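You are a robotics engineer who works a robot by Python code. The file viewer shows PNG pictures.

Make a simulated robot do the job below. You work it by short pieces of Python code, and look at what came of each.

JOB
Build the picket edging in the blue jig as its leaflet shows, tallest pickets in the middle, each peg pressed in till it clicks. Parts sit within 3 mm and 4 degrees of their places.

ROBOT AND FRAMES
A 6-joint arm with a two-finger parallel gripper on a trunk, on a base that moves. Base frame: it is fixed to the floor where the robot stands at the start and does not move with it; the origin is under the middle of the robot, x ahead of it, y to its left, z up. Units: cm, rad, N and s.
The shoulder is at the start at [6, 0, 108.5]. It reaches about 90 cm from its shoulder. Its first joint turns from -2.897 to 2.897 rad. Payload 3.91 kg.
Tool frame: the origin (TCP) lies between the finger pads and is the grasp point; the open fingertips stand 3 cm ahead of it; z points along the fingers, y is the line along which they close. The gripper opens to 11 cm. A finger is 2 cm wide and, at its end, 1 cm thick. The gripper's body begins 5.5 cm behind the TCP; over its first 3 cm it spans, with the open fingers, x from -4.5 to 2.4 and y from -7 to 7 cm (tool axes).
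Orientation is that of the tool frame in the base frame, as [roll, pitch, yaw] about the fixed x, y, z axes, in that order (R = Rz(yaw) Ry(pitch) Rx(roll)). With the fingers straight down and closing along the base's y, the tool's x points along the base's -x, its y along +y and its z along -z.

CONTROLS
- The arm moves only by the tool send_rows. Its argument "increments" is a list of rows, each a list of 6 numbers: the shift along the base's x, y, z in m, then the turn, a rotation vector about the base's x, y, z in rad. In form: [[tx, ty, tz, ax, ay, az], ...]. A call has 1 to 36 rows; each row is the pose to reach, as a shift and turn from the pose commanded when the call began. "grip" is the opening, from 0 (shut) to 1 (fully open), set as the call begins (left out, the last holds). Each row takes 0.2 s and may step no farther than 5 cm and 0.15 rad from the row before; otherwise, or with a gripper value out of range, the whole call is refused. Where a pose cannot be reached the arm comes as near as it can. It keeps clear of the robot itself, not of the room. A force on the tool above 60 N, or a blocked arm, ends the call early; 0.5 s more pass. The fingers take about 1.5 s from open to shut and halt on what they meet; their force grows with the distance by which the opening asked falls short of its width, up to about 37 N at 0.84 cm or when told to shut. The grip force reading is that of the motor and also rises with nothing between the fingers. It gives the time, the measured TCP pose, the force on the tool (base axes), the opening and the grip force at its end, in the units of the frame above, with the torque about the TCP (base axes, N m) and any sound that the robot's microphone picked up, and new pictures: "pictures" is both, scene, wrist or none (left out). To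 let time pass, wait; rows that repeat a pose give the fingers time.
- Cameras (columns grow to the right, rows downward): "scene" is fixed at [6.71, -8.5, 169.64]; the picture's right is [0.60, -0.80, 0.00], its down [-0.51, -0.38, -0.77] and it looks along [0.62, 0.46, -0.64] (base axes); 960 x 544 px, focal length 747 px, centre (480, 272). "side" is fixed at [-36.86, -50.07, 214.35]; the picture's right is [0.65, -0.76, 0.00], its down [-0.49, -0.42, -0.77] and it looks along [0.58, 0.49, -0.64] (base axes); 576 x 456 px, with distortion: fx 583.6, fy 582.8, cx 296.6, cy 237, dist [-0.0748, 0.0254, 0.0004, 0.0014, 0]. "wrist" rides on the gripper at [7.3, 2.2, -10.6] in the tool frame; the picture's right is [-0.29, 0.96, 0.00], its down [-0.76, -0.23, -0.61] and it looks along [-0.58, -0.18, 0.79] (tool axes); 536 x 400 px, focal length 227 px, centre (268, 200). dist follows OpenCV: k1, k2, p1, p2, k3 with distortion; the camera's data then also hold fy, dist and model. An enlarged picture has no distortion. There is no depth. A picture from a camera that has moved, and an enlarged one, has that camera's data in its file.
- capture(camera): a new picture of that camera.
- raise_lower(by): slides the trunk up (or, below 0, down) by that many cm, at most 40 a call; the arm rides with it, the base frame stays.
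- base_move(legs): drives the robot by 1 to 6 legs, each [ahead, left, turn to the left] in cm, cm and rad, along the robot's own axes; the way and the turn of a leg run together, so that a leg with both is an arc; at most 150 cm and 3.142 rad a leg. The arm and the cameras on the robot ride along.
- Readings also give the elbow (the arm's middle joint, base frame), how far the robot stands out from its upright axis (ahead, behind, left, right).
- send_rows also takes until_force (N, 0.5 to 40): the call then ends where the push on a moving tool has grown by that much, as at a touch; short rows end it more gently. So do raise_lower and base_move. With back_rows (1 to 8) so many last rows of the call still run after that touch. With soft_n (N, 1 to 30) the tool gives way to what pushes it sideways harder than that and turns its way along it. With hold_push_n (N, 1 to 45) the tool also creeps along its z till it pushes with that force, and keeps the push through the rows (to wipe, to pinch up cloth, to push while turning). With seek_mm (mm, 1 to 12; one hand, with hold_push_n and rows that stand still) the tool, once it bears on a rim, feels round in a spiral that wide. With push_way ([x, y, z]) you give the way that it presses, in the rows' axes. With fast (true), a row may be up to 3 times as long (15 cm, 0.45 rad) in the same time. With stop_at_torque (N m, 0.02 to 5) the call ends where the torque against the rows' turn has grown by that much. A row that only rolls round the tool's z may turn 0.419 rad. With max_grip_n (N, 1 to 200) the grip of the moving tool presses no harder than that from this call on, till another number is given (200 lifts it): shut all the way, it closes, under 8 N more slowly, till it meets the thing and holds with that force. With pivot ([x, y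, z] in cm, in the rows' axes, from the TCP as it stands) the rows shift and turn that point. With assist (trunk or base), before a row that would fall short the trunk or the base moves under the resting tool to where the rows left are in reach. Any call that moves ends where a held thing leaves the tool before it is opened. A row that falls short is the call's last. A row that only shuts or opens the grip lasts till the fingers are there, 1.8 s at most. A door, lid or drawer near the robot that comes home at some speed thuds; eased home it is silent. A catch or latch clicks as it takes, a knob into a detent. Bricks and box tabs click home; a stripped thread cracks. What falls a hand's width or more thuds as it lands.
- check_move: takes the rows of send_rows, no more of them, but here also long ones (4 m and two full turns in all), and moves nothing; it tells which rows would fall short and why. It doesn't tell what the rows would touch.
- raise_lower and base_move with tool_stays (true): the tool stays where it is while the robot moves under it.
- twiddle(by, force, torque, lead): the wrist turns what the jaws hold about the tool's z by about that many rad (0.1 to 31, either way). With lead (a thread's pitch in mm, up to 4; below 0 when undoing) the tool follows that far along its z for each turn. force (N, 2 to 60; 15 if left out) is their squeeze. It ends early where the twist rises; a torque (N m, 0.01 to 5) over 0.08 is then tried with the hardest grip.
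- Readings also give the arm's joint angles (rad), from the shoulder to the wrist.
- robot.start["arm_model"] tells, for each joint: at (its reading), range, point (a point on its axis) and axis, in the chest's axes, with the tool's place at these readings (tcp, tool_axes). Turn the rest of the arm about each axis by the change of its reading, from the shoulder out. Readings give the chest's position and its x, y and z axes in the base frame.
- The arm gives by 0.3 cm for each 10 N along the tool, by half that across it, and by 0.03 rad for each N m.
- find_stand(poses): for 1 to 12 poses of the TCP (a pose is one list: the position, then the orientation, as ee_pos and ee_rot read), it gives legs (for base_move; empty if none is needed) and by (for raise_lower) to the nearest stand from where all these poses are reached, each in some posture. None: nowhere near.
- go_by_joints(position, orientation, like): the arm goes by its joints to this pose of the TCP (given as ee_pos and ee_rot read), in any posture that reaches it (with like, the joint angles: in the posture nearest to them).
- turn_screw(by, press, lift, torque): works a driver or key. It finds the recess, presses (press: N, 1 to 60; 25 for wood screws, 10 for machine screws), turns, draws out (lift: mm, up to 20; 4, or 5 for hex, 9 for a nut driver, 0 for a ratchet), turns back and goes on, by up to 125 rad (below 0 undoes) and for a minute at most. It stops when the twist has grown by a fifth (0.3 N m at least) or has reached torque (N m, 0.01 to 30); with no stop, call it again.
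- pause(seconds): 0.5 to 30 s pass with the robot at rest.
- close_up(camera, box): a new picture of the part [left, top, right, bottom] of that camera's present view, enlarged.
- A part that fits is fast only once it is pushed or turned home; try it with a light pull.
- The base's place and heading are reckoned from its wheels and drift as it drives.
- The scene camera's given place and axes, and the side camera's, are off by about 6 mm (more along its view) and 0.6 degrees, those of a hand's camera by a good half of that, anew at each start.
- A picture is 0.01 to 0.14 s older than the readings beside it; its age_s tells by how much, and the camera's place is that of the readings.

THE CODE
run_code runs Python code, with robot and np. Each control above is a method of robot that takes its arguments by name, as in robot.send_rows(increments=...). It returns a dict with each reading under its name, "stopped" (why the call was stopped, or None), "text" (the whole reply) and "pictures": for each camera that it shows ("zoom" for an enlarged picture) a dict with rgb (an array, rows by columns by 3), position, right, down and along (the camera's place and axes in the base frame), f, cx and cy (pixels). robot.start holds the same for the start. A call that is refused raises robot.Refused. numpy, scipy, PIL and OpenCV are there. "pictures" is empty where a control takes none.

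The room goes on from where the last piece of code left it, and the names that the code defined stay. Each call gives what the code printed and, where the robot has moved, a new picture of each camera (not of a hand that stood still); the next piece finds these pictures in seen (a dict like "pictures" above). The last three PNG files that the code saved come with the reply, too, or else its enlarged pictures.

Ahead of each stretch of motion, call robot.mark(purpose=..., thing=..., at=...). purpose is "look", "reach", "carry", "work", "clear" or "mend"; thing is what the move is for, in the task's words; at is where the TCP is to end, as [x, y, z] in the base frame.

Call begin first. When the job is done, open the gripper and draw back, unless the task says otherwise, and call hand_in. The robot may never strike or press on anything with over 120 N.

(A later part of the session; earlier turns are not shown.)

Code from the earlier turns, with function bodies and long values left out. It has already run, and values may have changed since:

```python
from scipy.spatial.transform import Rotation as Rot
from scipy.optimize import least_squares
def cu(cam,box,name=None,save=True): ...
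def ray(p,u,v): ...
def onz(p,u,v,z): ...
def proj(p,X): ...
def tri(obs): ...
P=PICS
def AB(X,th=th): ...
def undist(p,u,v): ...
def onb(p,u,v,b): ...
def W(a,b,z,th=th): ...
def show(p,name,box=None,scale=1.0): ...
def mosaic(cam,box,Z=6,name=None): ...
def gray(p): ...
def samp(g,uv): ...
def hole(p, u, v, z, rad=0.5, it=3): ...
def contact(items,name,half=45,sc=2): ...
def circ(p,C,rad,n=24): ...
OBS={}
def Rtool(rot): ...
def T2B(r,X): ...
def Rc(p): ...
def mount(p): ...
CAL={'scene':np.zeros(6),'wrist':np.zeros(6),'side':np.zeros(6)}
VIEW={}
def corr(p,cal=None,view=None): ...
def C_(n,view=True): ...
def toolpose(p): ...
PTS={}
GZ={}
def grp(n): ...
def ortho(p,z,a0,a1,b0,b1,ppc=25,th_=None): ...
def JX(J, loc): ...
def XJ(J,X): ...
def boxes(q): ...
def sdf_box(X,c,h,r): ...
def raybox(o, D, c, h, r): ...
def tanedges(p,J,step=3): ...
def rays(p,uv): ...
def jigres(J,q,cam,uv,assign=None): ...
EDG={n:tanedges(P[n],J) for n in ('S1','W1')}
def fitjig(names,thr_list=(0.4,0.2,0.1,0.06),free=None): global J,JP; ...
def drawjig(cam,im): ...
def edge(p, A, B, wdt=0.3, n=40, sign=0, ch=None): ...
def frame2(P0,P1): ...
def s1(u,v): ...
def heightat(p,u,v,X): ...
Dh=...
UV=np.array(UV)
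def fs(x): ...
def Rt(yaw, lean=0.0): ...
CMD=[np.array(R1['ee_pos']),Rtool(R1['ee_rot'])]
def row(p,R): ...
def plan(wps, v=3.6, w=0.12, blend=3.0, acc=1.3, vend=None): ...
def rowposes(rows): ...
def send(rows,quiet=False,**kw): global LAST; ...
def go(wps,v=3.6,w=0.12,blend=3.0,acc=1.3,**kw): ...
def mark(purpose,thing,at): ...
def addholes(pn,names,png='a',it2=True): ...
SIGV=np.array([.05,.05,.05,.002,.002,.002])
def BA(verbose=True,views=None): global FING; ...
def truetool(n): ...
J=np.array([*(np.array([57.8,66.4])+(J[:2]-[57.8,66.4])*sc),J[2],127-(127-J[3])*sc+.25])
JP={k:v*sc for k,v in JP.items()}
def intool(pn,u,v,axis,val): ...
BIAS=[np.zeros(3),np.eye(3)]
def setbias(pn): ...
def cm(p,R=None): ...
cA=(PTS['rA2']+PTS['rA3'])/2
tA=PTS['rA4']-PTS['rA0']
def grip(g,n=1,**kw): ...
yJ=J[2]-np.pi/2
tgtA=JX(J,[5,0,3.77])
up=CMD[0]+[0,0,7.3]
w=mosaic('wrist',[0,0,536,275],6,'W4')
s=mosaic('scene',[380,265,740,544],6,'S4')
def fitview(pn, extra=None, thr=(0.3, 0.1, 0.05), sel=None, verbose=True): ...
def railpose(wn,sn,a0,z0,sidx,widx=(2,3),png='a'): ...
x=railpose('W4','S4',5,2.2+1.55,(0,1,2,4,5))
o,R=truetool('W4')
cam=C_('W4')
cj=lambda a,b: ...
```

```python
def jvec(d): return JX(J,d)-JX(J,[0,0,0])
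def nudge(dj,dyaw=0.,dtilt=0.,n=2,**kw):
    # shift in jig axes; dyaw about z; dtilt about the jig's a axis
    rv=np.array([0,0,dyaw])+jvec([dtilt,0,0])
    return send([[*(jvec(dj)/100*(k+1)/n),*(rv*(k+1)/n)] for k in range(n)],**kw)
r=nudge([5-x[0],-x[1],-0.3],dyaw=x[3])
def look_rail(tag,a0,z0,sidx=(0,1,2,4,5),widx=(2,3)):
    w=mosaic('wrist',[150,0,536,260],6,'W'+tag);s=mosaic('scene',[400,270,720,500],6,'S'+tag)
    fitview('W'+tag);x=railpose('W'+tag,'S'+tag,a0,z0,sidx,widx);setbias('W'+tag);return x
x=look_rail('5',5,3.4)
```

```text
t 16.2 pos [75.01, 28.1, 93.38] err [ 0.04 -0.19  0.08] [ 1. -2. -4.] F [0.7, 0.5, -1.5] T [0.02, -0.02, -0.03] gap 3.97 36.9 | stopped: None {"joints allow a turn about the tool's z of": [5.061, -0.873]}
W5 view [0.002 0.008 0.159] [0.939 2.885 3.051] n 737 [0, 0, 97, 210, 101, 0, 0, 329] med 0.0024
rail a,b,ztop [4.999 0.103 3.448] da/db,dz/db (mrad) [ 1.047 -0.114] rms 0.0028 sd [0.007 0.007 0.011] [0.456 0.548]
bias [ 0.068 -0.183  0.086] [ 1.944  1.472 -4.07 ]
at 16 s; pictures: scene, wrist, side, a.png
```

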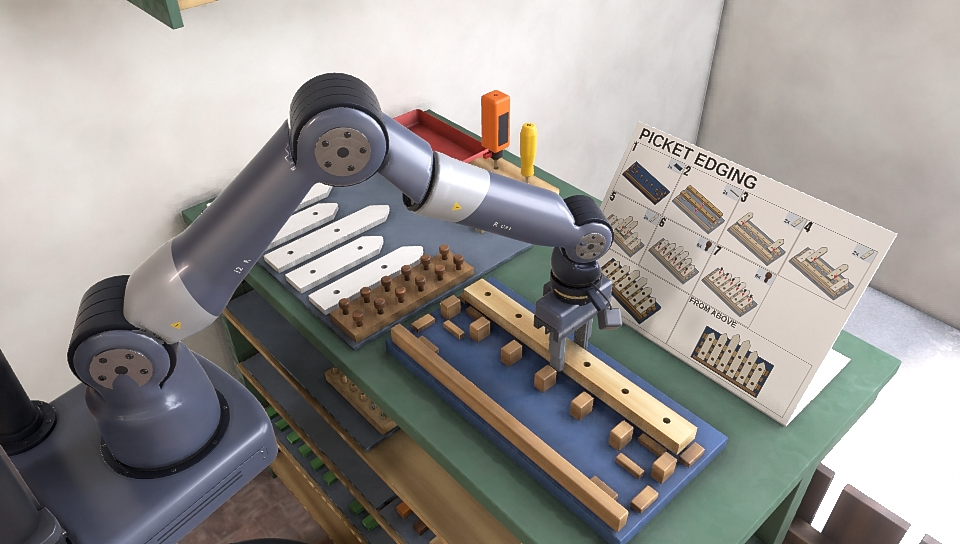

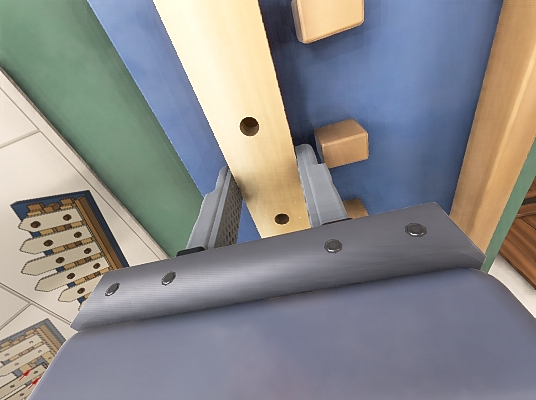

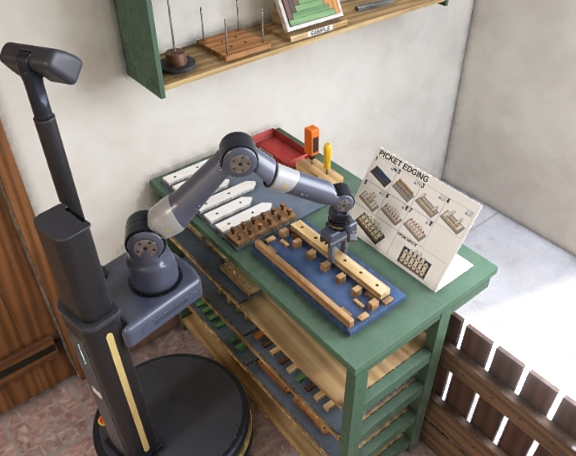

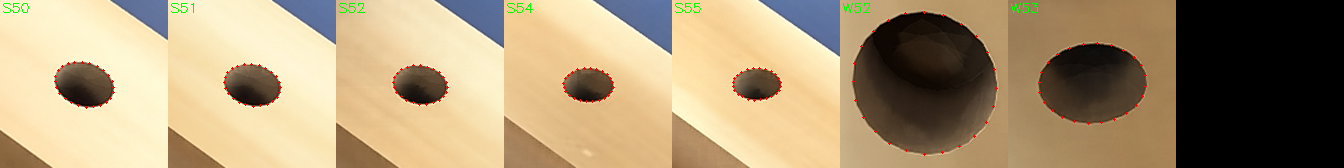

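```python
def lower(dj,depth,dyaw=0.,step=0.3,first=0.1,**kw):
    rv=[0,0,dyaw];zs=[first]+list(np.linspace(first,depth,int(np.ceil((depth-first)/step))+1)[1:])
    return send([[*(jvec([dj[0],dj[1],-z])/100),*rv] for z in zs],**kw)
r=lower([5-x[0],-x[1]],x[2]-2.2+0.1,dyaw=x[3],until_force=5)
print(r['text'])
x=look_rail('6',5,2.3)
```

```text
t 17.7 pos [75.05, 28.13, 92.13] err [ 0.1  -0.06  0.18] [-0. -4. -1.] F [-1.2, -0.4, 2.5] T [-0.17, -0.03, -0.28] gap 3.95 36.5 | stopped: None {"joints allow a turn about the tool's z of": [5.061, -0.873]}
time_s: 17.7
ee_pos: [75.05, 28.13, 92.13]
ee_rot: [-3.139, -0.004, -1.747]
contact_force: [-1.2, -0.4, 2.5]
torque: [-0.17, -0.03, -0.28]
finger_gap: 3.95
grasp_force: 36.5
joint angles: [0.681, 0.976, 0.0, 1.094, -0.002, 1.07, -2.084]
elbow: [53.75, 45.97, 131.11]
joints allow a turn about the tool's z of: [5.061, -0.873]
trunk travel left (down, up): [-52.5, 6.5]
robot x, y, heading: [25.66, 64.37, -0.005]
stands out: [55.9, 29.6, 29.6, 45.1]
chest position: [25.45, 64.19, 108.54]
chest axes: [[0.9999, -0.0102, -0.0007], [0.0102, 0.9999, 0.0004], [0.0007, -0.0004, 1.0]]
W6 view [ 0.009 -0.137  0.126] [0.165 0.992 1.354] n 1032 [0, 0, 300, 347, 43, 0, 0, 342] med 0.0028
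rail a,b,ztop [ 4.999 -0.065  2.217] da/db,dz/db (mrad) [-1.945 -1.167] rms 0.0037 sd [0.007 0.007 0.011] [0.458 0.556]
bias [ 0.058 -0.237  0.182] [ 1.621  0.194 -2.364]
at 18 s; pictures: scene, wrist, side, a.png
```

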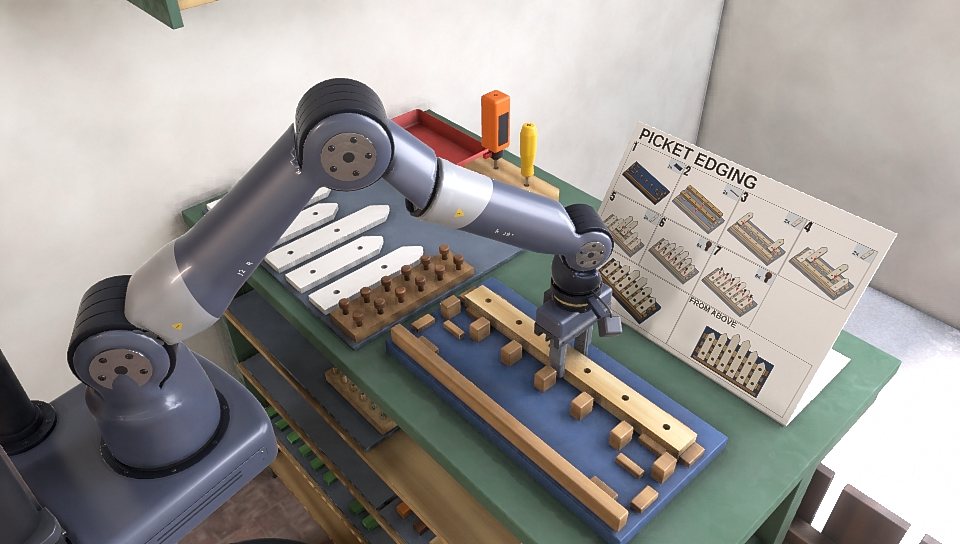

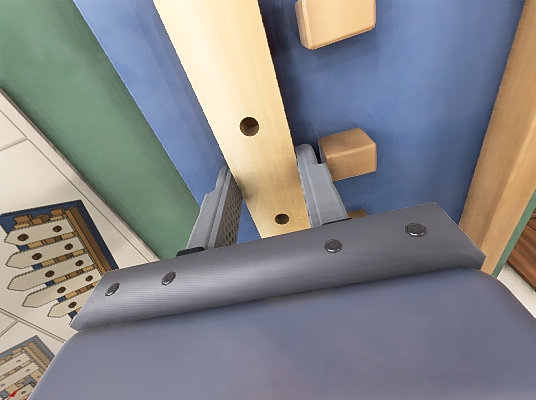

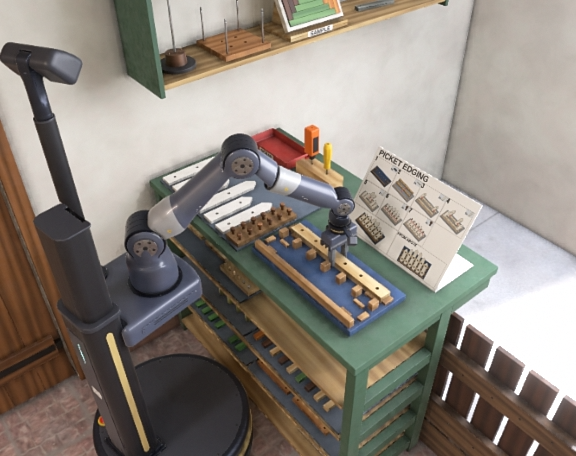

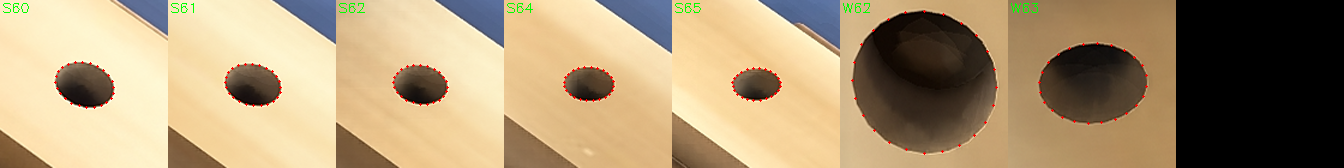

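```python
Sc=C_('S1');zt=GZ['k']-1.2-0.4
Xb=onz(Sc,923/.45,307/.45,zt);top=heightat(Sc,926/.45,223/.45,Xb)
Xd=onz(Sc,825/.45,130/.45,top[2]);print('driver',AB(Xd),heightat(Sc,*s1(496,93),Xd))
print('trigger',AB(onb(Sc,792/.45,97/.45,AB(Xd)[1])),'body',[AB(onz(Sc,u/.45,v/.45,heightat(Sc,828/.45,72/.45,Xd)[2])) for u,v in [(789,65),(822,84),(862,63)]])
print('tray',AB(onz(Sc,695/.45,168/.45,zt)),AB(onz(Sc,693/.45,130/.45,zt+3.35)),AB(onz(Sc,500/.45,17/.45,zt+3.35)))
cB=(PTS['rB2']+PTS['rB3'])/2;tB=(PTS['rB5']-PTS['rB0']);tB/=np.linalg.norm(tB);yB=np.arctan2(tB[1],tB[0])-np.pi
LEAN=0.45;RB=Rt(yB,LEAN)
tip=cB+tB*0.3+[0,0,-2.2+0.95];gB=tip-3*RB[:,2];print(AB(cB),np.degrees(yB),gB,'wrist',AB(gB-20.5*RB[:,2]))
print(robot.check_move(increments=[row(*cm(gB+[0,0,5.5],RB)),row(*cm(gB,RB)),row(*cm(gB+[0.4,0,0],RB))])['text'])
```

```text
driver [93.363 84.669 93.428] [107.781  65.33  109.294]
trigger [90.158 84.669 97.441] body [array([92.127, 87.155, 98.199]), array([92.042, 83.603, 98.199]), array([96.151, 83.834, 98.199])]
tray [90.124 95.816 86.375] [90.143 95.896 89.725] [ 89.844 120.424  89.725]
[84.635 98.193 89.014] -100.4370932733127 [101.634  79.252  90.465] wrist [ 84.733  88.272 108.924]
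every row is in reach
at 18 s; pictures: scene, wrist, side
```

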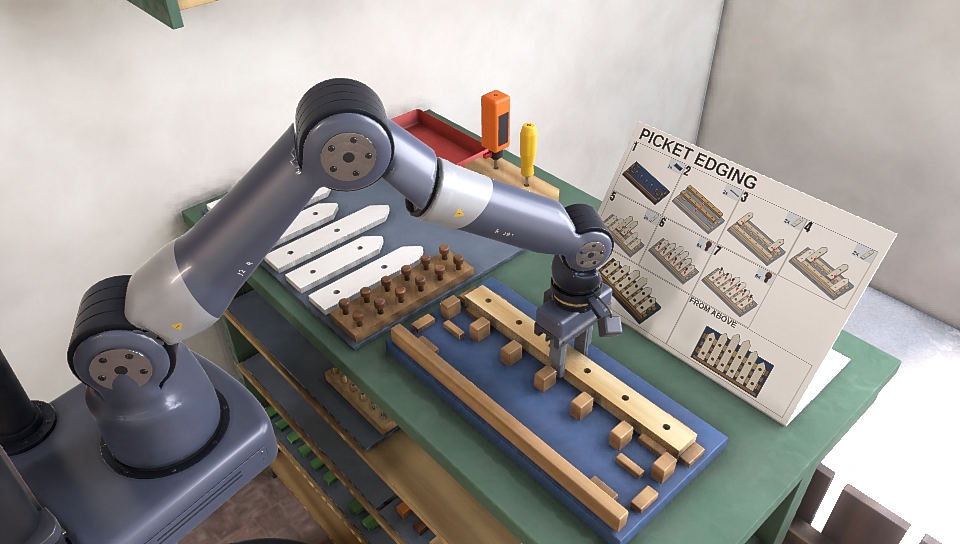

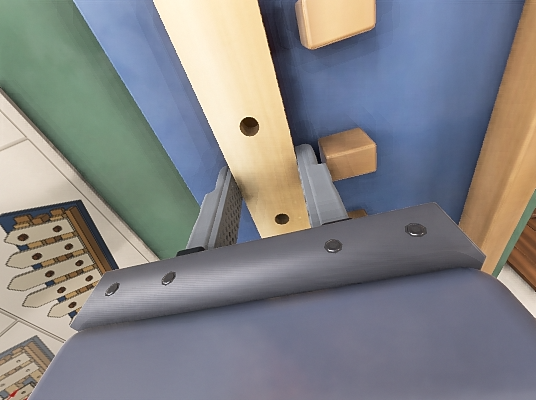

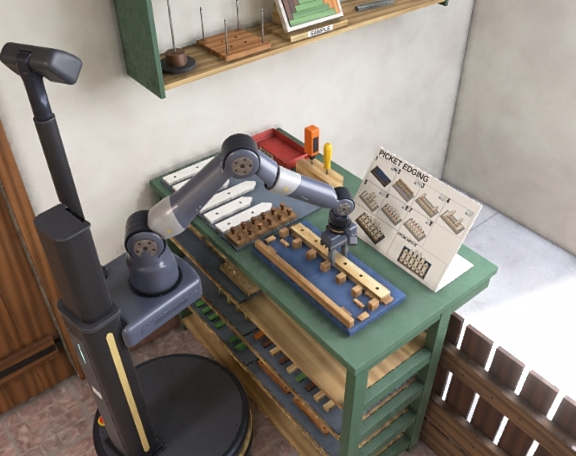

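```python
mark('clear','first rail',CMD[0]+[0,0,6])
r=grip(4.6/11)
mark('reach','second rail',gB)
BIAS[0]=np.array([-0.15,-0.24,0.03]);BIAS[1]=Rot.from_rotvec([.004,-.001,-.002]).as_matrix()
r=go([(CMD[0]+[0,0,7],None),cm(W(75,93,98.5),RB),cm(gB+[0,0,4.6])],blend=[3.5,9])
w=mosaic('wrist',[0,0,536,275],6,'W7');s=mosaic('scene',[400,270,720,500],6,'S7')
show(w,'a',scale=0.45)
```

```text
t 18.4 pos [75.07, 27.96, 92.0] err [ 0.12 -0.23  0.05] [-0. -4. -1.] F [0.4, 0.5, 0.8] T [-0.02, 0.0, 0.0] gap 4.53 0.0 | stopped: None {'mean force': [-0.36, -0.24, 1.26], "joints allow a turn about the tool's z of": [5.061, -0.873]}
t 24.1 pos [101.9, 79.34, 95.11] err [ 0.12 -0.15  0.07] [-3. -2.  2.] F [0.2, -0.1, 0.0] T [-0.03, -0.02, 0.01] gap 4.53 0.1 | stopped: None {"joints allow a turn about the tool's z of": [4.189, -1.571]}
at 24 s; pictures: scene, wrist, side, a.png
```

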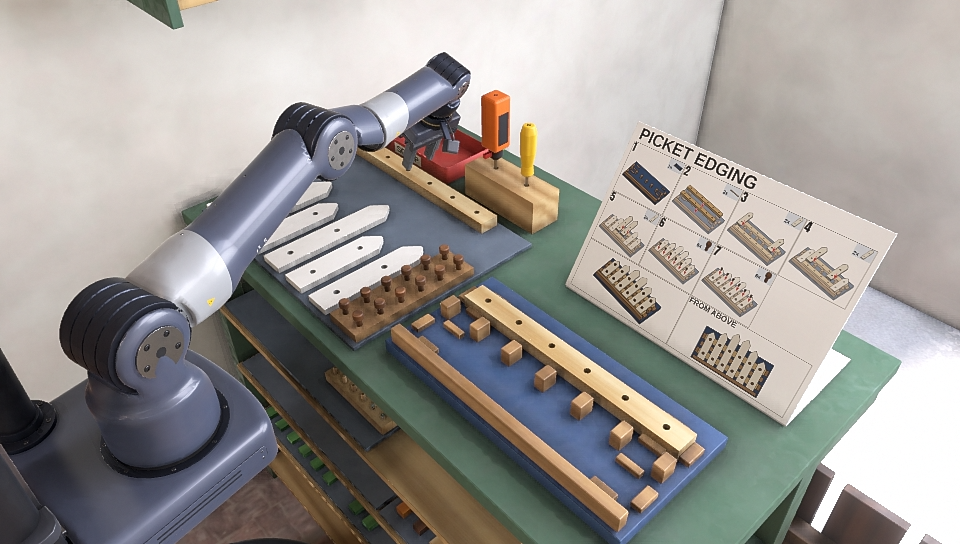

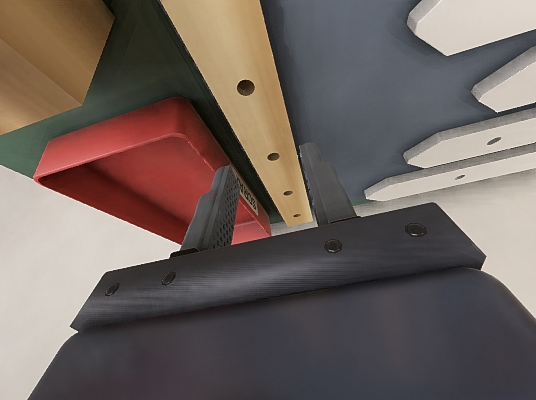

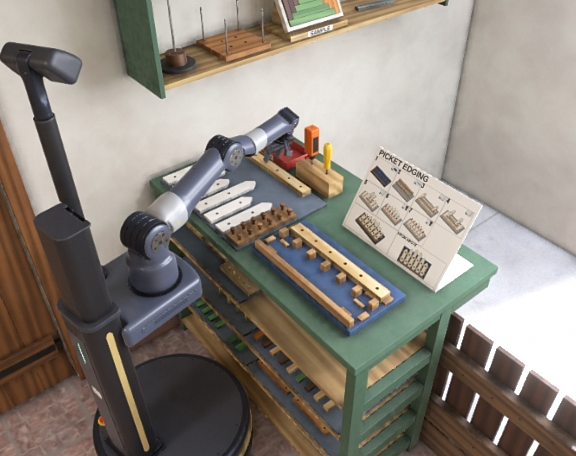

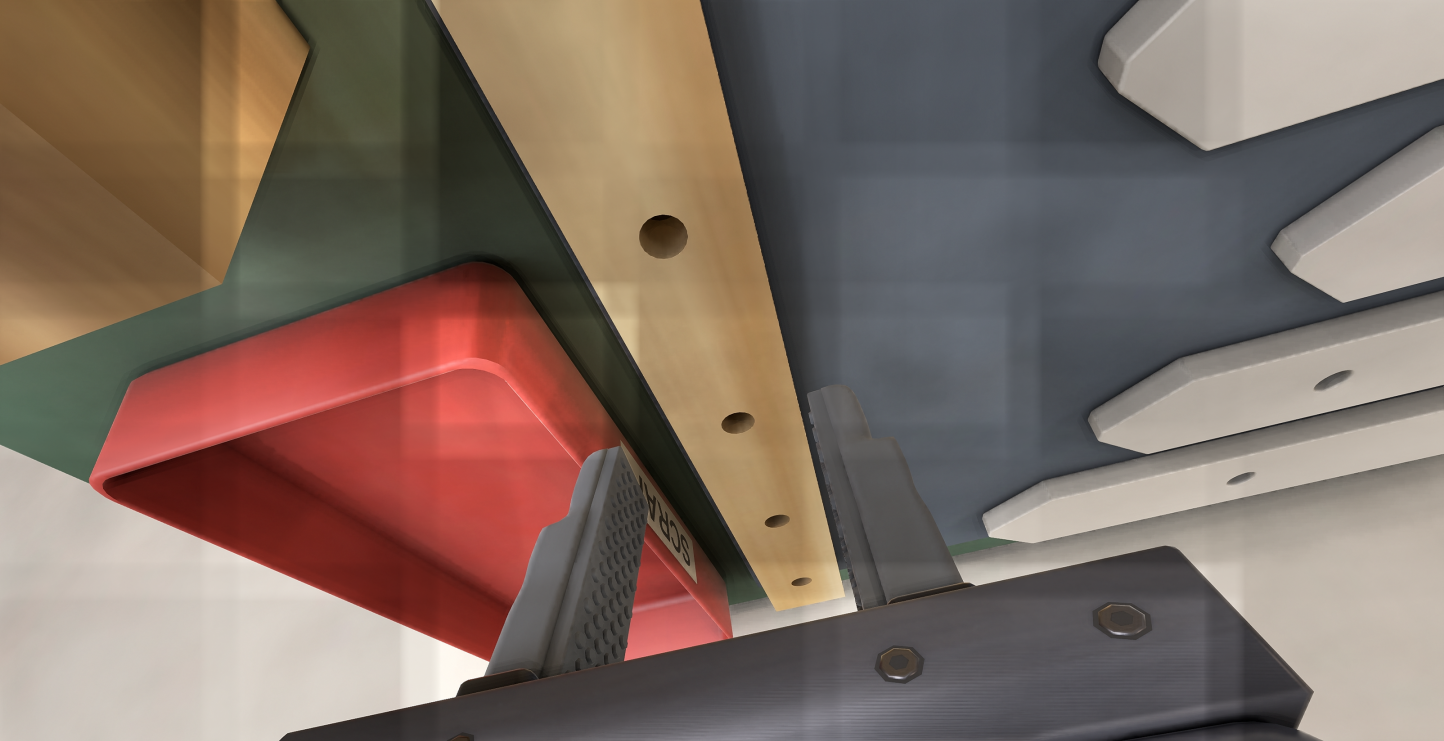

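```python
addholes('W7',['rB2','rB3','rB4','rB5','k4t','k5t'])
def pnp(pn,verbose=True):
    ns=[n for (p_,n) in OBS if p_==pn];XX=np.array([PTS[n] for n in ns]);UV=np.array([OBS[pn,n] for n in ns])
    def f(x):
        cam=corr(P[pn],view=x);dd=(XX-cam['position'])@cam['along']
        return np.concatenate([((proj(cam,XX)-UV)*(dd/cam['f'])[:,None]).ravel()/0.008,x/SIGV])
    res=least_squares(f,np.zeros(6),loss='soft_l1',f_scale=2,x_scale=SIGV);VIEW[pn]=res.x
    if verbose: print(pn,ns,'view',res.x[:3],res.x[3:]*1000,'rms mm',(res.fun[:-6].std()*.08).round(3))
SIGV=np.array([.07,.07,.07,.002,.002,.002])
pnp('W7');setbias('W7');o,R=truetool('W7');print(o-gB,Rot.from_matrix(R@RB.T).as_rotvec()*1000)
x=railpose(None,'S7',5,2.2,(0,1,2,3,4,5),png=None)
Sc=C_('S7')
for i in range(6):
    X=JX(J,[5,7*(i-2.5),2.2]);uv,rad,e,C=hole(Sc,*proj(Sc,X),X[2]);print(XJ(J,C),rad)
```

```text
W7 rB2 [-0.06   0.083] 0.538 0.002 True
W7 rB3 [-0.057  0.085] 0.536 0.004 True
W7 rB4 [-0.057  0.075] 0.534 0.007 True
W7 rB5 [-0.065  0.056] 0.536 0.009 True
W7 k4t [-0.063  0.067] 0.617 0.015 False
W7 k5t [-0.071  0.043] 0.626 0.021 False
W7 ['rB2', 'rB3', 'rB4', 'rB5'] view [ 0.058 -0.08  -0.009] [ 0.759 -0.474  0.146] rms mm 0.016
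bias [-0.052 -0.226  0.037] [-3.153 -0.286  2.441]
[0.098 0.014 4.607] [-7.155  0.713  4.439]
rail a,b,ztop [ 5.067 -0.008  2.117] da/db,dz/db (mrad) [-3.427  0.828] rms 0.0005 sd [0.087 0.065 0.113] [1.812 2.333]
[  5.053 -17.546   2.2  ] 0.5327444926747952
[  5.032 -10.552   2.2  ] 0.5330517011810109
[ 5.012 -3.558  2.2  ] 0.5314303612478464
[4.992 3.439 2.2  ] 0.5319960557427078
[ 4.974 10.437  2.2  ] 0.5340616583637948
[ 4.954 17.435  2.2  ] 0.5331102546387138
at 24 s; pictures: a.png
```

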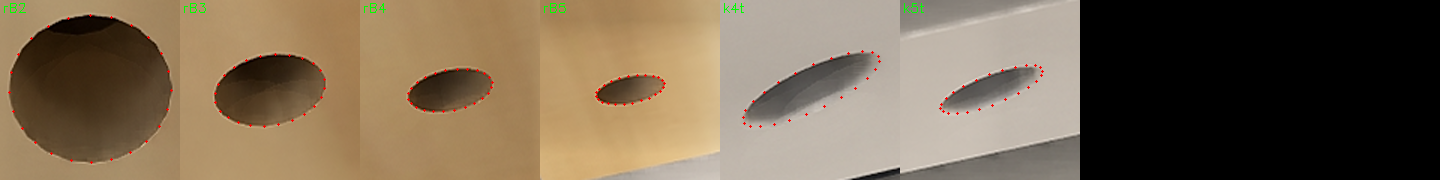

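```python
r=go([cm(gB,RB)],v=2.0,acc=1.0,grip=5.2/11)
assert r['stopped'] is None and np.linalg.norm(r['contact_force'])<3
r=grip(0.0)
assert 3.7<r['finger_gap']<4.2
RJ=Rt(yJ,LEAN)
off=gB-cB  # TCP from the rail's top centre
offj=np.array([0,off@tB,off[2]])
tg=JX(J,np.array([-5,0,2.2])+offj)
mark('carry','second rail',tg)
up=CMD[0]+jvec([-1.0,0,7.0])
BIAS[0]=np.array([0.06,-0.25,0.03]);BIAS[1]=Rot.from_rotvec([.002,.0,-.004]).as_matrix()
r=go([(up,None),cm(W(74,86,98.0)),cm(tg+[0,0,5.8],RJ),cm(tg+[0,0,1.5])],blend=[3.5,8,2.5],v=3.6)
w=mosaic('wrist',[0,0,536,275],6,'W8');s=mosaic('scene',[380,265,740,544],6,'S8')
show(w,'a',scale=0.45);show(s,'b',scale=0.65)
```

```text
t 25.6 pos [101.7, 79.35, 90.7] err [ 0.01 -0.13  0.27] [-1.  1. -4.] F [-0.1, 0.0, 1.0] T [-0.01, 0.01, 0.02] gap 5.15 0.1 | stopped: None {"joints allow a turn about the tool's z of": [4.363, -1.571]}
t 26.8 pos [101.7, 79.32, 90.69] err [ 0.01 -0.16  0.26] [1. 0. 0.] F [-2.0, 0.0, 1.2] T [-0.04, 0.0, -0.02] gap 3.96 36.4 | stopped: None {'mean force': [-0.1, 0.04, 0.32], "joints allow a turn about the tool's z of": [4.363, -1.571]}
t 32.4 pos [64.94, 29.12, 93.41] err [ 0.01  0.01 -0.05] [ 6. -1. -5.] F [-0.6, 0.7, -2.1] T [-0.07, 0.02, 0.02] gap 3.96 36.6 | stopped: None {"joints allow a turn about the tool's z of": [5.411, -0.524]}
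at 32 s; pictures: scene, wrist, side, a.png, b.png
```

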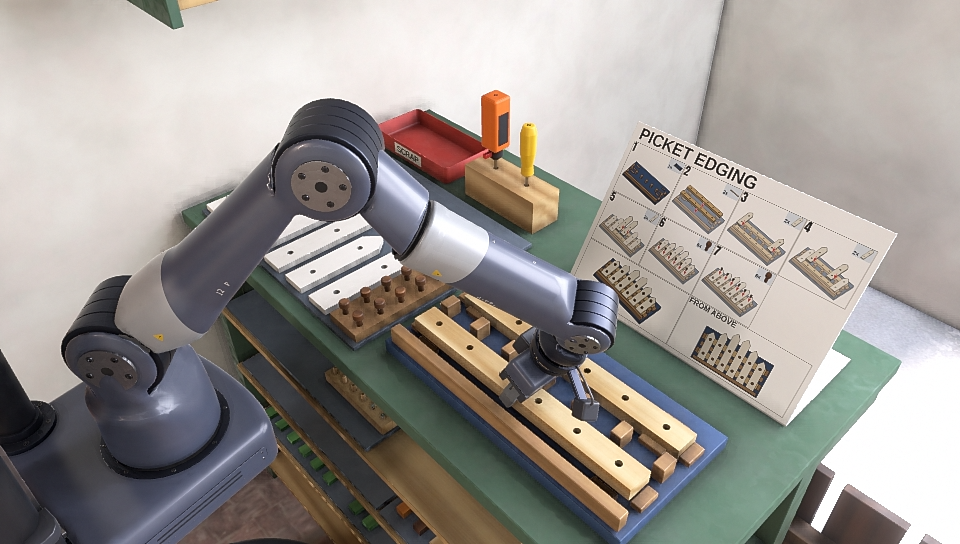

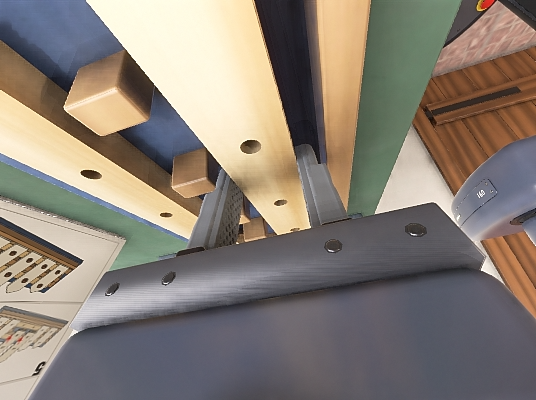

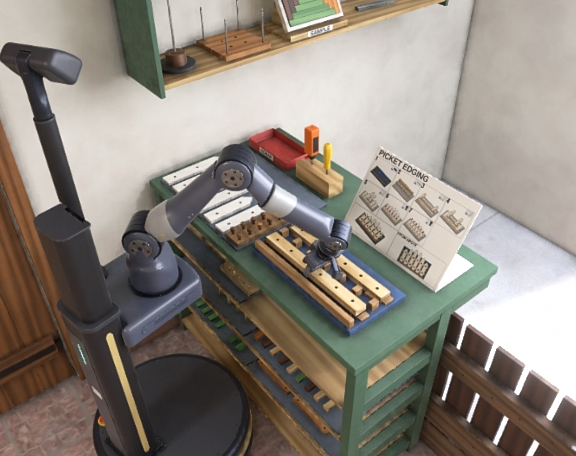

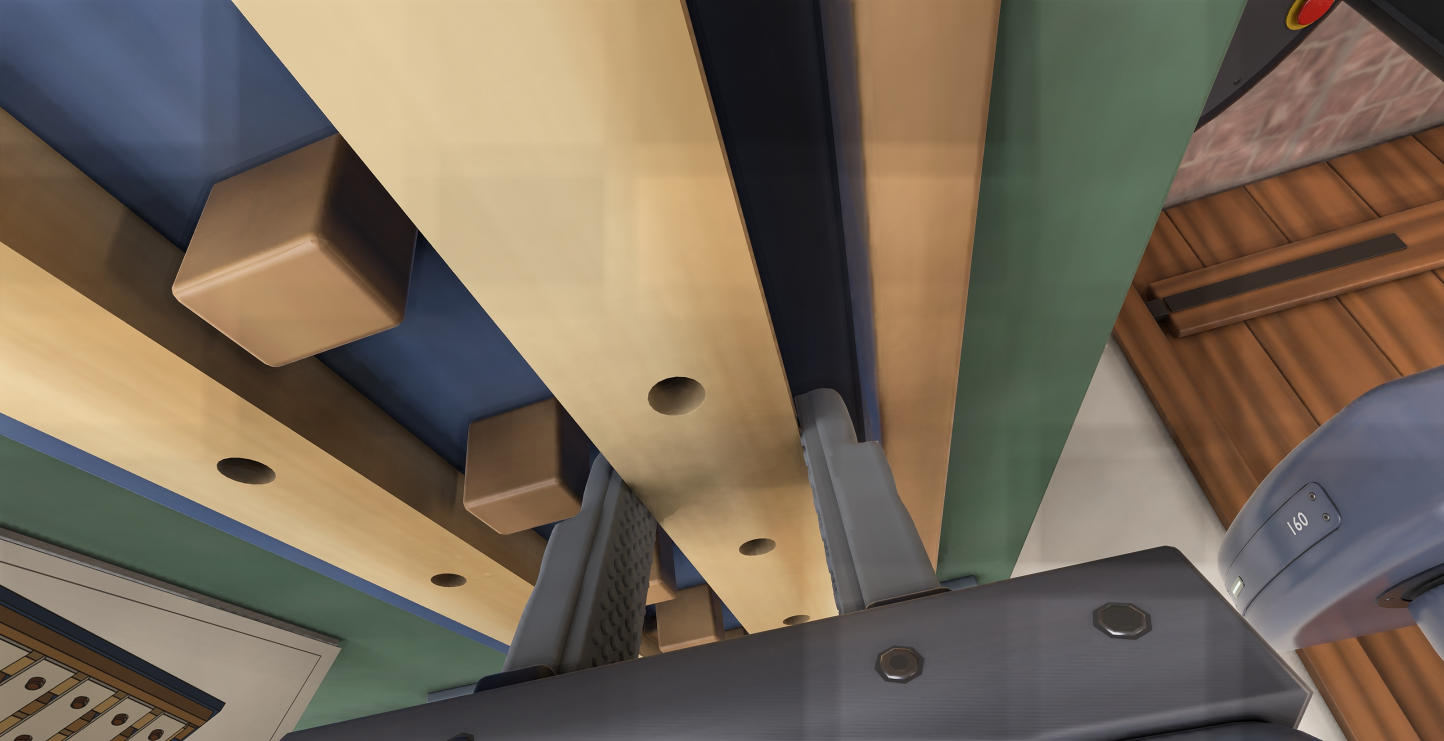

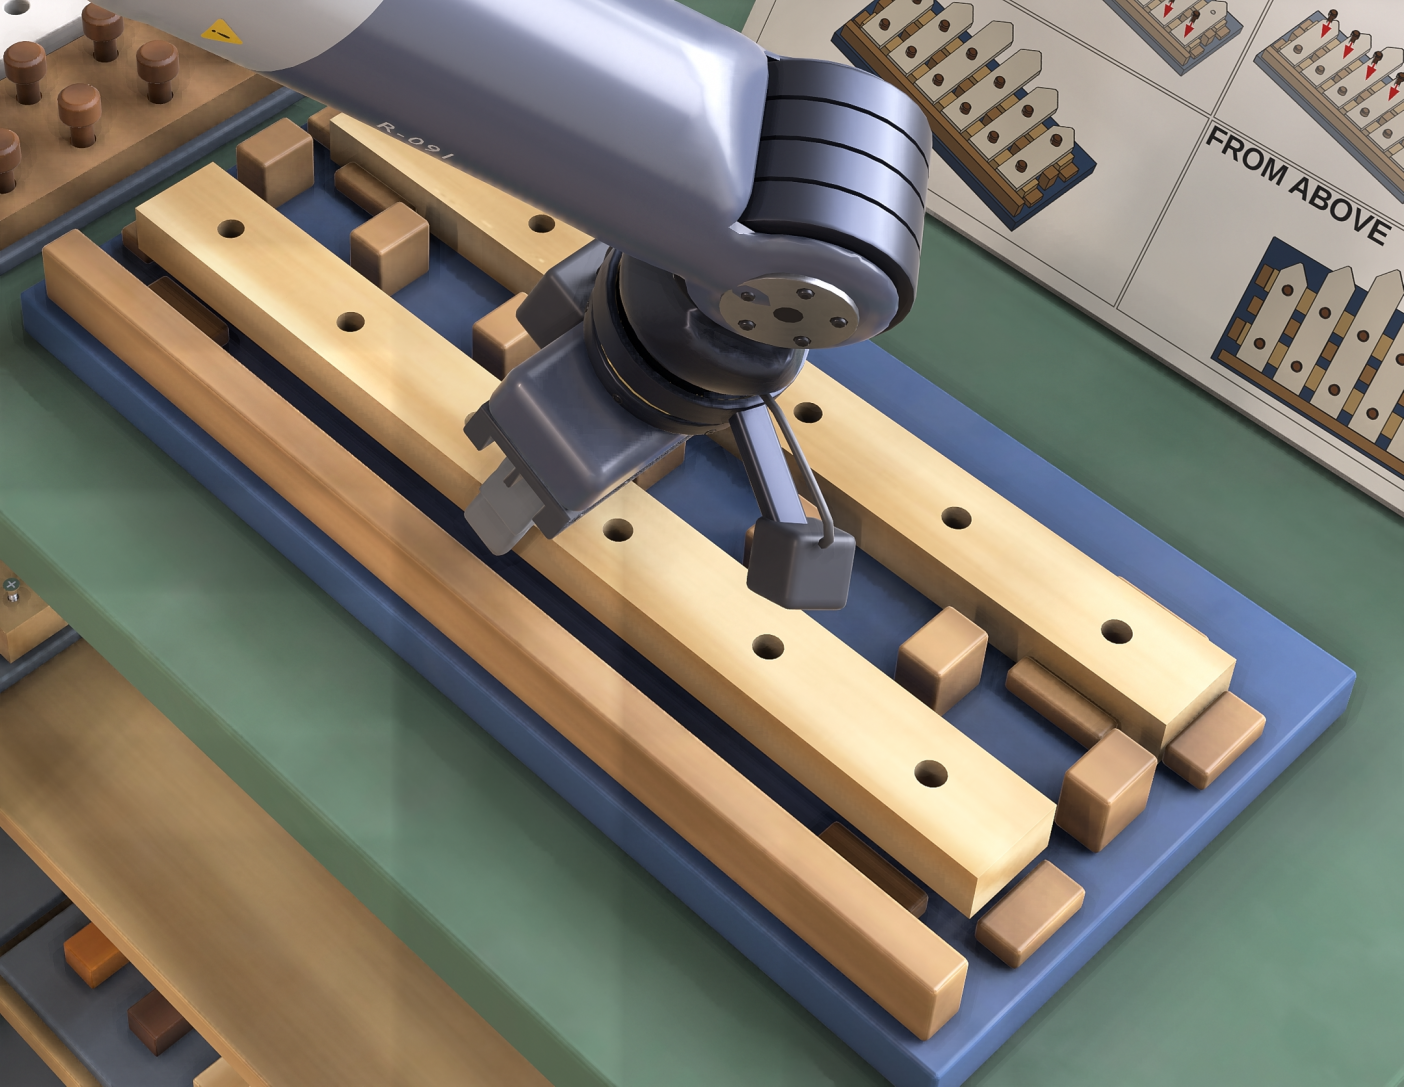

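```python
RAIL={}
Sc=C_('S7')
for i in range(6):
    X=JX(J,[5,7*(i-2.5),2.2]);uv,rad,e,C=hole(Sc,*proj(Sc,X),X[2]);RAIL['t',i]=C
def seen_holes(pn,Xs,rlo=.47,rhi=.6,emax=0.02):
    cam=C_(pn);out=[]
    for X in Xs:
        uv=proj(cam,X)
        if not(40<uv[0]<cam['rgb'].shape[1]-40 and 40<uv[1]<cam['rgb'].shape[0]-40): continue
        uv,rad,e,C=hole(cam,*uv,X[2]);uv,rad,e,C=hole(cam,*uv,X[2])
        if e<emax and rlo<rad<rhi and np.linalg.norm(C-X)<0.5: out.append((X,uv))
    return out
ex=seen_holes('W8',[RAIL['t',3],RAIL['t',4]]);print(len(ex))
fitview('W8',extra=ex,sel=lambda uv:uv[:,0]<1400,thr=(0.2,0.08,0.04))
x=railpose('W8','S8',-5,3.6,(0,1,2,4,5),(2,3));setbias('W8')
show(drawjig(C_('W8'),P['W8']['rgb'].copy()),'b',scale=0.45)
```

```text
1
W8 view [-0.014 -0.022  0.025] [-0.349 -0.202 -0.49 ] n 336 [0, 0, 233, 103] med 0.0006
rail a,b,ztop [-5.217 -0.075  3.653] da/db,dz/db (mrad) [-1.971 -1.029] rms 0.0036 sd [0.006 0.007 0.009] [0.402 0.528]
bias [-0.146 -0.208 -0.014] [ 6.612  0.453 -6.646]
at 32 s; pictures: a.png, b.png
```

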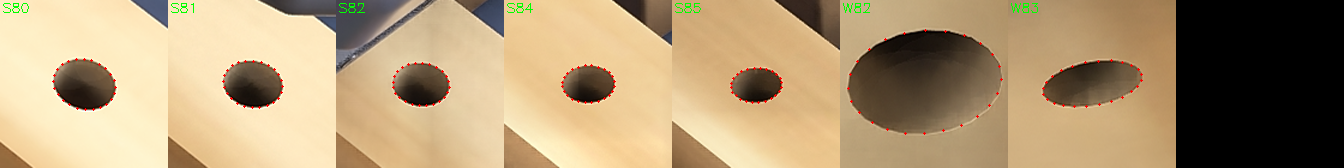

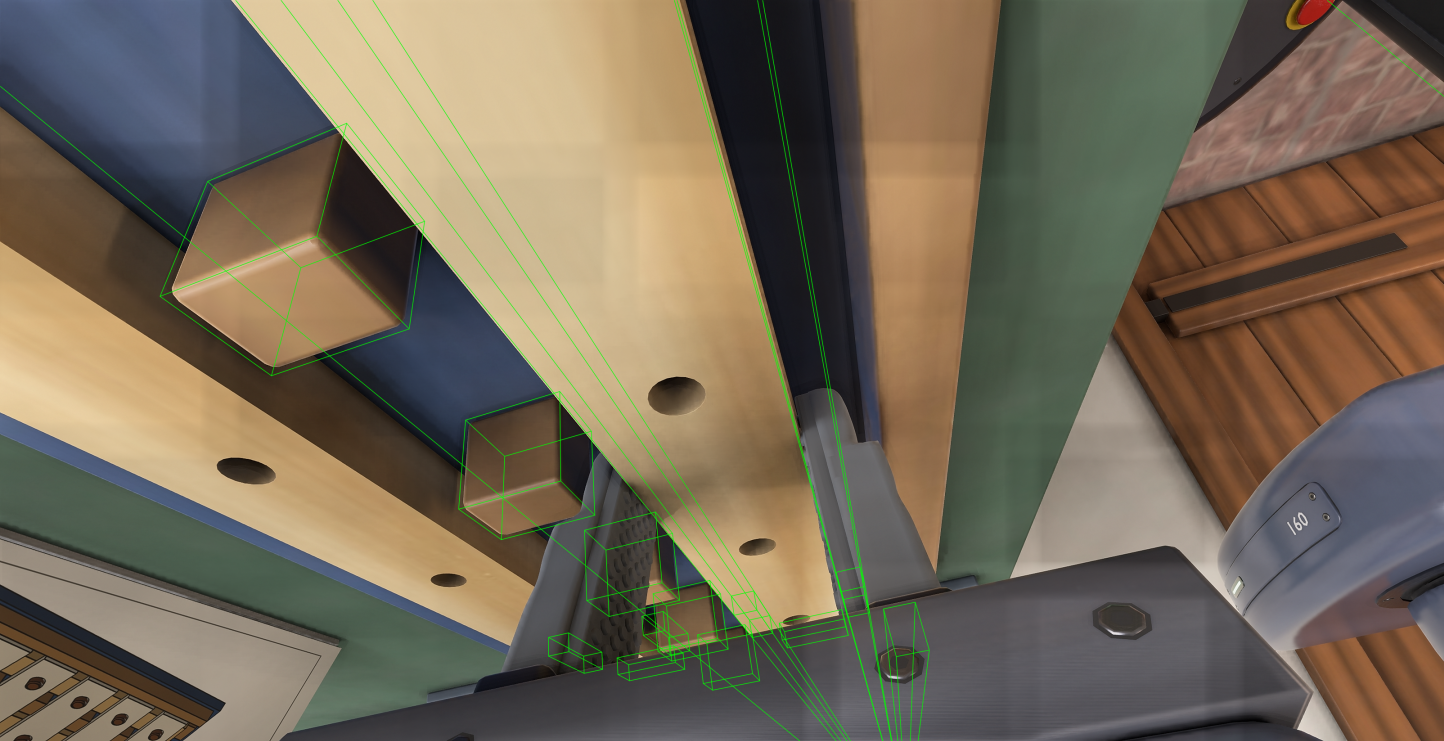

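```python
r=nudge([-5-x[0],-0.03-x[1],-0.3])
w=mosaic('wrist',[0,0,330,260],6,'W9');s=mosaic('scene',[400,290,720,500],6,'S9')
ex=seen_holes('W9',[RAIL['t',2],RAIL['t',3],RAIL['t',4]]);print(len(ex))
fitview('W9',extra=ex,sel=lambda uv:uv[:,0]<1400,thr=(0.2,0.08,0.04))
x=railpose('W9','S9',-5,3.4,(0,1,2,4,5),(2,3));setbias('W9')
assert abs(x[0]+5)<0.15 and abs(x[1])<0.2 and abs(x[3])<0.008
r=lower([-5-x[0],-0.02-x[1]],x[2]-2.2+0.1,dyaw=x[3]+0.001,until_force=5)
w=mosaic('wrist',[0,0,330,260],6,'W10');s=mosaic('scene',[400,290,720,500],6,'S10')
ex=seen_holes('W10',[RAIL['t',2],RAIL['t',3],RAIL['t',4]]);print(len(ex))
fitview('W10',extra=ex,sel=lambda uv:uv[:,0]<1400,thr=(0.2,0.08,0.04))
x=railpose('W10','S10',-5,2.3,(0,1,4,5),(2,3));setbias('W10')
```

```text
t 33.3 pos [65.08, 28.95, 93.21] err [-0.08 -0.16  0.05] [ 6. -1. -5.] F [0.2, 0.4, -2.5] T [0.0, 0.02, -0.02] gap 3.96 36.9 | stopped: None {"joints allow a turn about the tool's z of": [5.411, -0.524]}
2
W9 view [ 0.015 -0.143  0.068] [-0.102 -0.455 -0.515] n 253 [0, 0, 178, 75] med 0.0013
rail a,b,ztop [-4.94   0.003  3.468] da/db,dz/db (mrad) [-2.032 -1.037] rms 0.005 sd [0.006 0.007 0.009] [0.403 0.528]
bias [-0.08  -0.18   0.095] [ 6.288 -0.128 -7.17 ]
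t 35.3 pos [65.16, 28.97, 92.06] err [ 0.07 -0.13  0.27] [11.  2. -2.] F [-2.5, 1.2, -1.7] T [0.07, 0.03, -0.24] gap 3.96 36.3 | stopped: stopped in row 6: the force on the tool changed by as much as was asked; the commanded pose now lies on the row's line, as far along as the tool got {"joints allow a turn about the tool's z of": [5.411, -0.524], 'stopped in row 6': "the force on the tool changed by as much as was asked; the commanded pose now lies on the row's line, as far along as the tool got"}
2
W10 view [ 0.01  -0.084  0.01 ] [-1.088 -1.215  0.387] n 261 [0, 0, 171, 90] med 0.0011
rail a,b,ztop [-4.956 -0.067  2.192] da/db,dz/db (mrad) [-0.267 -1.16 ] rms 0.0059 sd [0.006 0.008 0.009] [0.404 0.535]
bias [-0.047 -0.247  0.188] [ 9.089  0.914 -5.83 ]
at 35 s; pictures: scene, wrist, side, a.png
```

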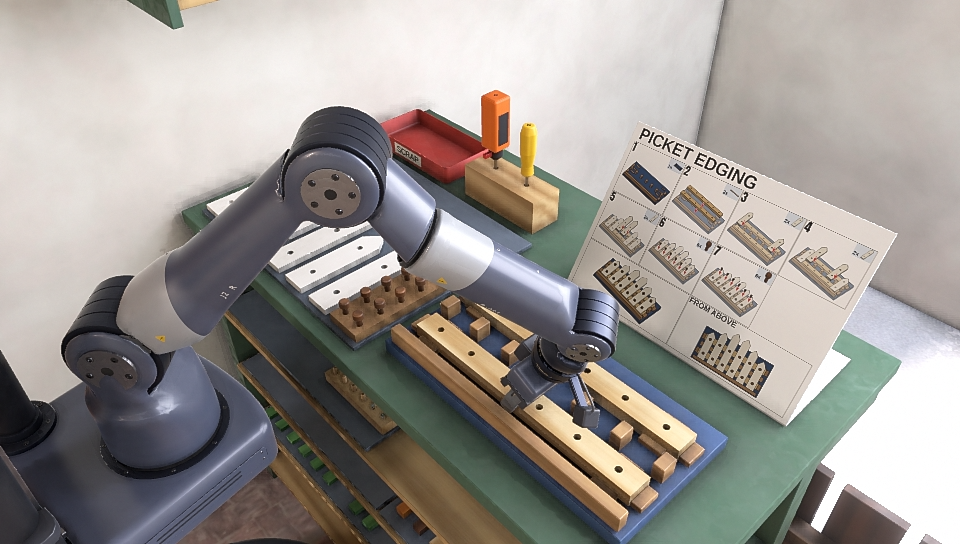

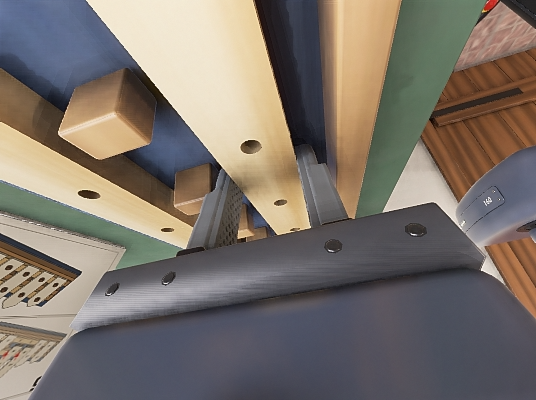

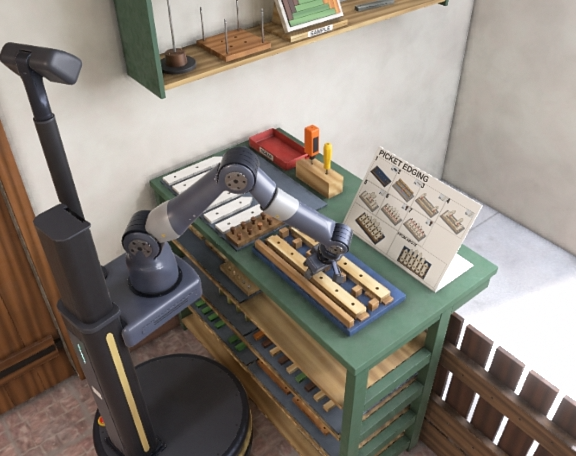

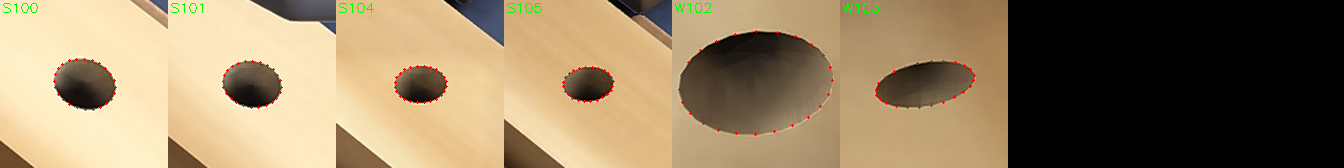

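```python
CMD[0]=CMD[0]+[0,0,0.14]
XX=np.array([PTS[n] for n in Dh]);
def fs(x): return np.concatenate([(proj(corr(P['D1'],x),XX)-UV).ravel()/0.4,x/np.array([3,3,.6,.01,.01,.03])])
CAL['side']=least_squares(fs,CAL['side'],loss='soft_l1').x
for thr in (0.5,0.15):
    d=jigres(J,JP,C_('D1'),EDG['D1']);m=abs(d.min(1))<thr;a=d.argmin(1)[m];uv=EDG['D1'][m]
    CAL['side']=least_squares(lambda x:np.concatenate([fs(x),jigres(J,JP,corr(P['D1'],x),uv,a)/0.1]),CAL['side'],loss='soft_l1',x_scale='jac').x
print(CAL['side'])
D2c=C_('D2');s0f=corr(P['s0f'])
X,e=tri([(s0f,347,58),(D2c,312,353)]);print('shelf corner',AB(X),e);SH=AB(X)
print('wall pt',AB(onz(D2c,112,208,X[2])),'board',AB(onb(D2c,332,302,SH[1]+0.5)),AB(onb(s0f,360,21,SH[1]+0.5)),AB(onb(s0f,437,1,SH[1]+0.5)))
Sc=C_('S1');print('table',[AB(onz(Sc,*s1(u,v),zt)) for u,v in [(183,213),(430,111)]])
KP={}
for i in range(6):
    f_,t_=PTS[f'k{i}f'],PTS[f'k{i}t'];t,nn=frame2(f_.copy(),t_.copy());KP[i]=((f_+t_)/2,t,nn)
    print(i,AB(KP[i][0]),np.degrees(np.arctan2(t[1],t[0])))
Wc=C_('W1')
for su,wu in [((379,525),(808,194)),((447,577),(667,214)),((766,401),(749,606))]:
    X,e=tri([(Sc,su[0]/.45,su[1]/.45),(Wc,wu[0]*2,wu[1]*2)]);print('rack',AB(X),e)
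def armpts(tcp,R,dz=0):
    S_=np.array([31.45,64.16,108.5+dz]);Wp=tcp-20.5*R[:,2];d=Wp-S_;L=np.linalg.norm(d)
    if L>70.1: return None
    u=d/L;n=np.cross(np.cross(u,[0,0,1.]),u);n/=np.linalg.norm(n)
    xx=(36.52**2-33.74**2+L*L)/(2*L);E=S_+u*xx+n*np.sqrt(36.52**2-xx*xx);return S_,E,Wp
def shelfclear(tcp,R,dz=0):
    a=armpts(tcp,R,dz)
    if a is None: return None
    S_,E,Wp=a;out=1e9
    for s,rad in [(0,7.5)]+[(s,4.8) for s in np.linspace(0.1,0.9,17)]+[(1,5.5)]:
        q=AB(E+(Wp-E)*s)
        for lo,hi in [((SH[0],SH[1],SH[2]),(SH[0]+2,130,170)),((SH[0],SH[1],SH[2]+1.5),(130,130,170))]:
            out=min(out,np.linalg.norm(np.maximum(np.maximum(np.array(lo)-q,q-np.array(hi)),0))-rad)
    return round(float(out),1)
for i in (2,3,4,5):
    c,t,nn=KP[i];g=c+2.9*t+[0,0,2.05];R=Rt(np.arctan2(t[1],t[0])+np.pi)
    for dz in (0,-6,-10): print(i,dz,[shelfclear(g+[0,0,h],R,dz) for h in (0,2,4,6,8)])
for dz in (0,-6,-10): print(dz,[np.linalg.norm(JX(J,[5,-17.5,h])+[0,0,20.5]-[31.45,64.16,108.5+dz]).round(1) for h in (5.5,8,12)])
```

```text
[ 0.058  0.09  -0.207 -0.002  0.004 -0.   ]
shelf corner [ 45.083 101.811 129.091] [0.014, 0.014]
wall pt [ 44.833 125.444 129.091] board [ 46.943 102.311 131.314] [ 46.901 102.311 131.216] [ 52.95  102.311 131.215]
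table [array([ 44.502, 122.511,  86.375]), array([107.504, 123.024,  86.375])]
0 [57.66  80.266 87.973] -10.673211891272793
1 [57.622 87.677 87.976] -10.718082807212545
2 [57.587 95.061 87.973] -10.647677512061597
3 [ 57.54  102.475  87.978] -10.728534354710552
4 [ 57.502 109.854  87.976] -10.660608941165552
5 [ 57.465 117.259  87.973] -10.743642502060757
rack [48.701 76.067 88.104] [0.032, 0.032]
rack [48.768 69.03  88.691] [0.114, 0.114]
rack [73.706 69.037 88.294] [0.037, 0.037]
2 0 [10.0, 9.7, 9.4, 8.7, 7.9]
2 -6 [11.4, 10.9, 10.4, 9.7, 8.3]
2 -10 [12.4, 11.8, 11.2, 10.1, 8.3]
3 0 [5.9, 5.3, 4.8, 4.3, 3.5]
3 -6 [7.7, 7.0, 6.3, 5.5, 4.9]
3 -10 [9.0, 8.2, 7.4, 6.6, 5.7]
4 0 [3.3, 2.5, 1.7, 0.9, 0.2]
4 -6 [5.6, 4.8, 3.9, 3.0, 2.1]
4 -10 [7.4, 6.5, 5.5, 4.6, 3.5]
5 0 [3.0, 2.7, 1.7, 0.9, -0.1]
5 -6 [6.0, 5.6, 4.8, 3.9, 3.1]
5 -10 [8.4, 7.8, 7.0, 6.2, 5.4]
0 [np.float64(67.1), np.float64(67.4), np.float64(68.0)]
-6 [np.float64(67.9), np.float64(68.4), np.float64(69.4)]
-10 [np.float64(68.7), np.float64(69.4), np.float64(70.5)]
at 35 s; pictures: none, as the robot has not moved
```

```python
o,R=truetool('W2');cam=C_('S2g')
for u,v in [(400,232),(691,112),(402,290),(692,166),(308,178)]:
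    oc,d=ray(cam,u,v);oc=R.T@(oc-o);d=R.T@d;print(oc+d*(2.3-oc[0])/d[0])
GA=2.9;GZOFF=3-0.95
def kpose(i):
    c,t,nn=KP[i];return c+GA*t+[0,0,GZOFF],Rt(np.arctan2(t[1],t[0])+np.pi)
mark('clear','second rail',CMD[0]+[0,0,6])
r=grip(4.6/11)
g,Rk=kpose(1)
mark('reach','short picket',g)
BIAS[0]=np.array([-0.1,-0.22,0.03]);BIAS[1]=Rot.from_rotvec([.003,0,0]).as_matrix()
r=go([(CMD[0]+[0,0,6.5],None),cm(g+[0,0,7.5]+jvec([0,-5,0]),Rk),cm(g+[0,0,3.2])],blend=[3.2,4])
w=mosaic('wrist',[0,0,536,275],6,'W11');s=mosaic('scene',[400,270,720,500],6,'S11')
show(w,'a',scale=0.45)
```

```text
[ 2.3    5.397 -7.503]
[ 2.3   -5.48  -7.462]
[ 2.3    5.512 -5.607]
[ 2.3   -5.427 -5.633]
[  2.3     8.326 -10.378]
t 36.4 pos [65.15, 28.95, 92.04] err [ 0.06 -0.15  0.11] [ 1. -3. -6.] F [-0.3, 0.3, 0.0] T [-0.01, 0.01, 0.03] gap 4.56 0.0 | stopped: None {'mean force': [-1.55, 0.57, 0.0], "joints allow a turn about the tool's z of": [5.411, -0.524]}
t 41.2 pos [76.37, 74.75, 93.16] err [ 0.13 -0.   -0.04] [-0. -3.  0.] F [0.1, -1.8, 0.5] T [0.01, 0.0, 0.0] gap 4.56 0.0 | stopped: None {"joints allow a turn about the tool's z of": [2.443, -3.316]}
at 41 s; pictures: scene, wrist, side, a.png
```

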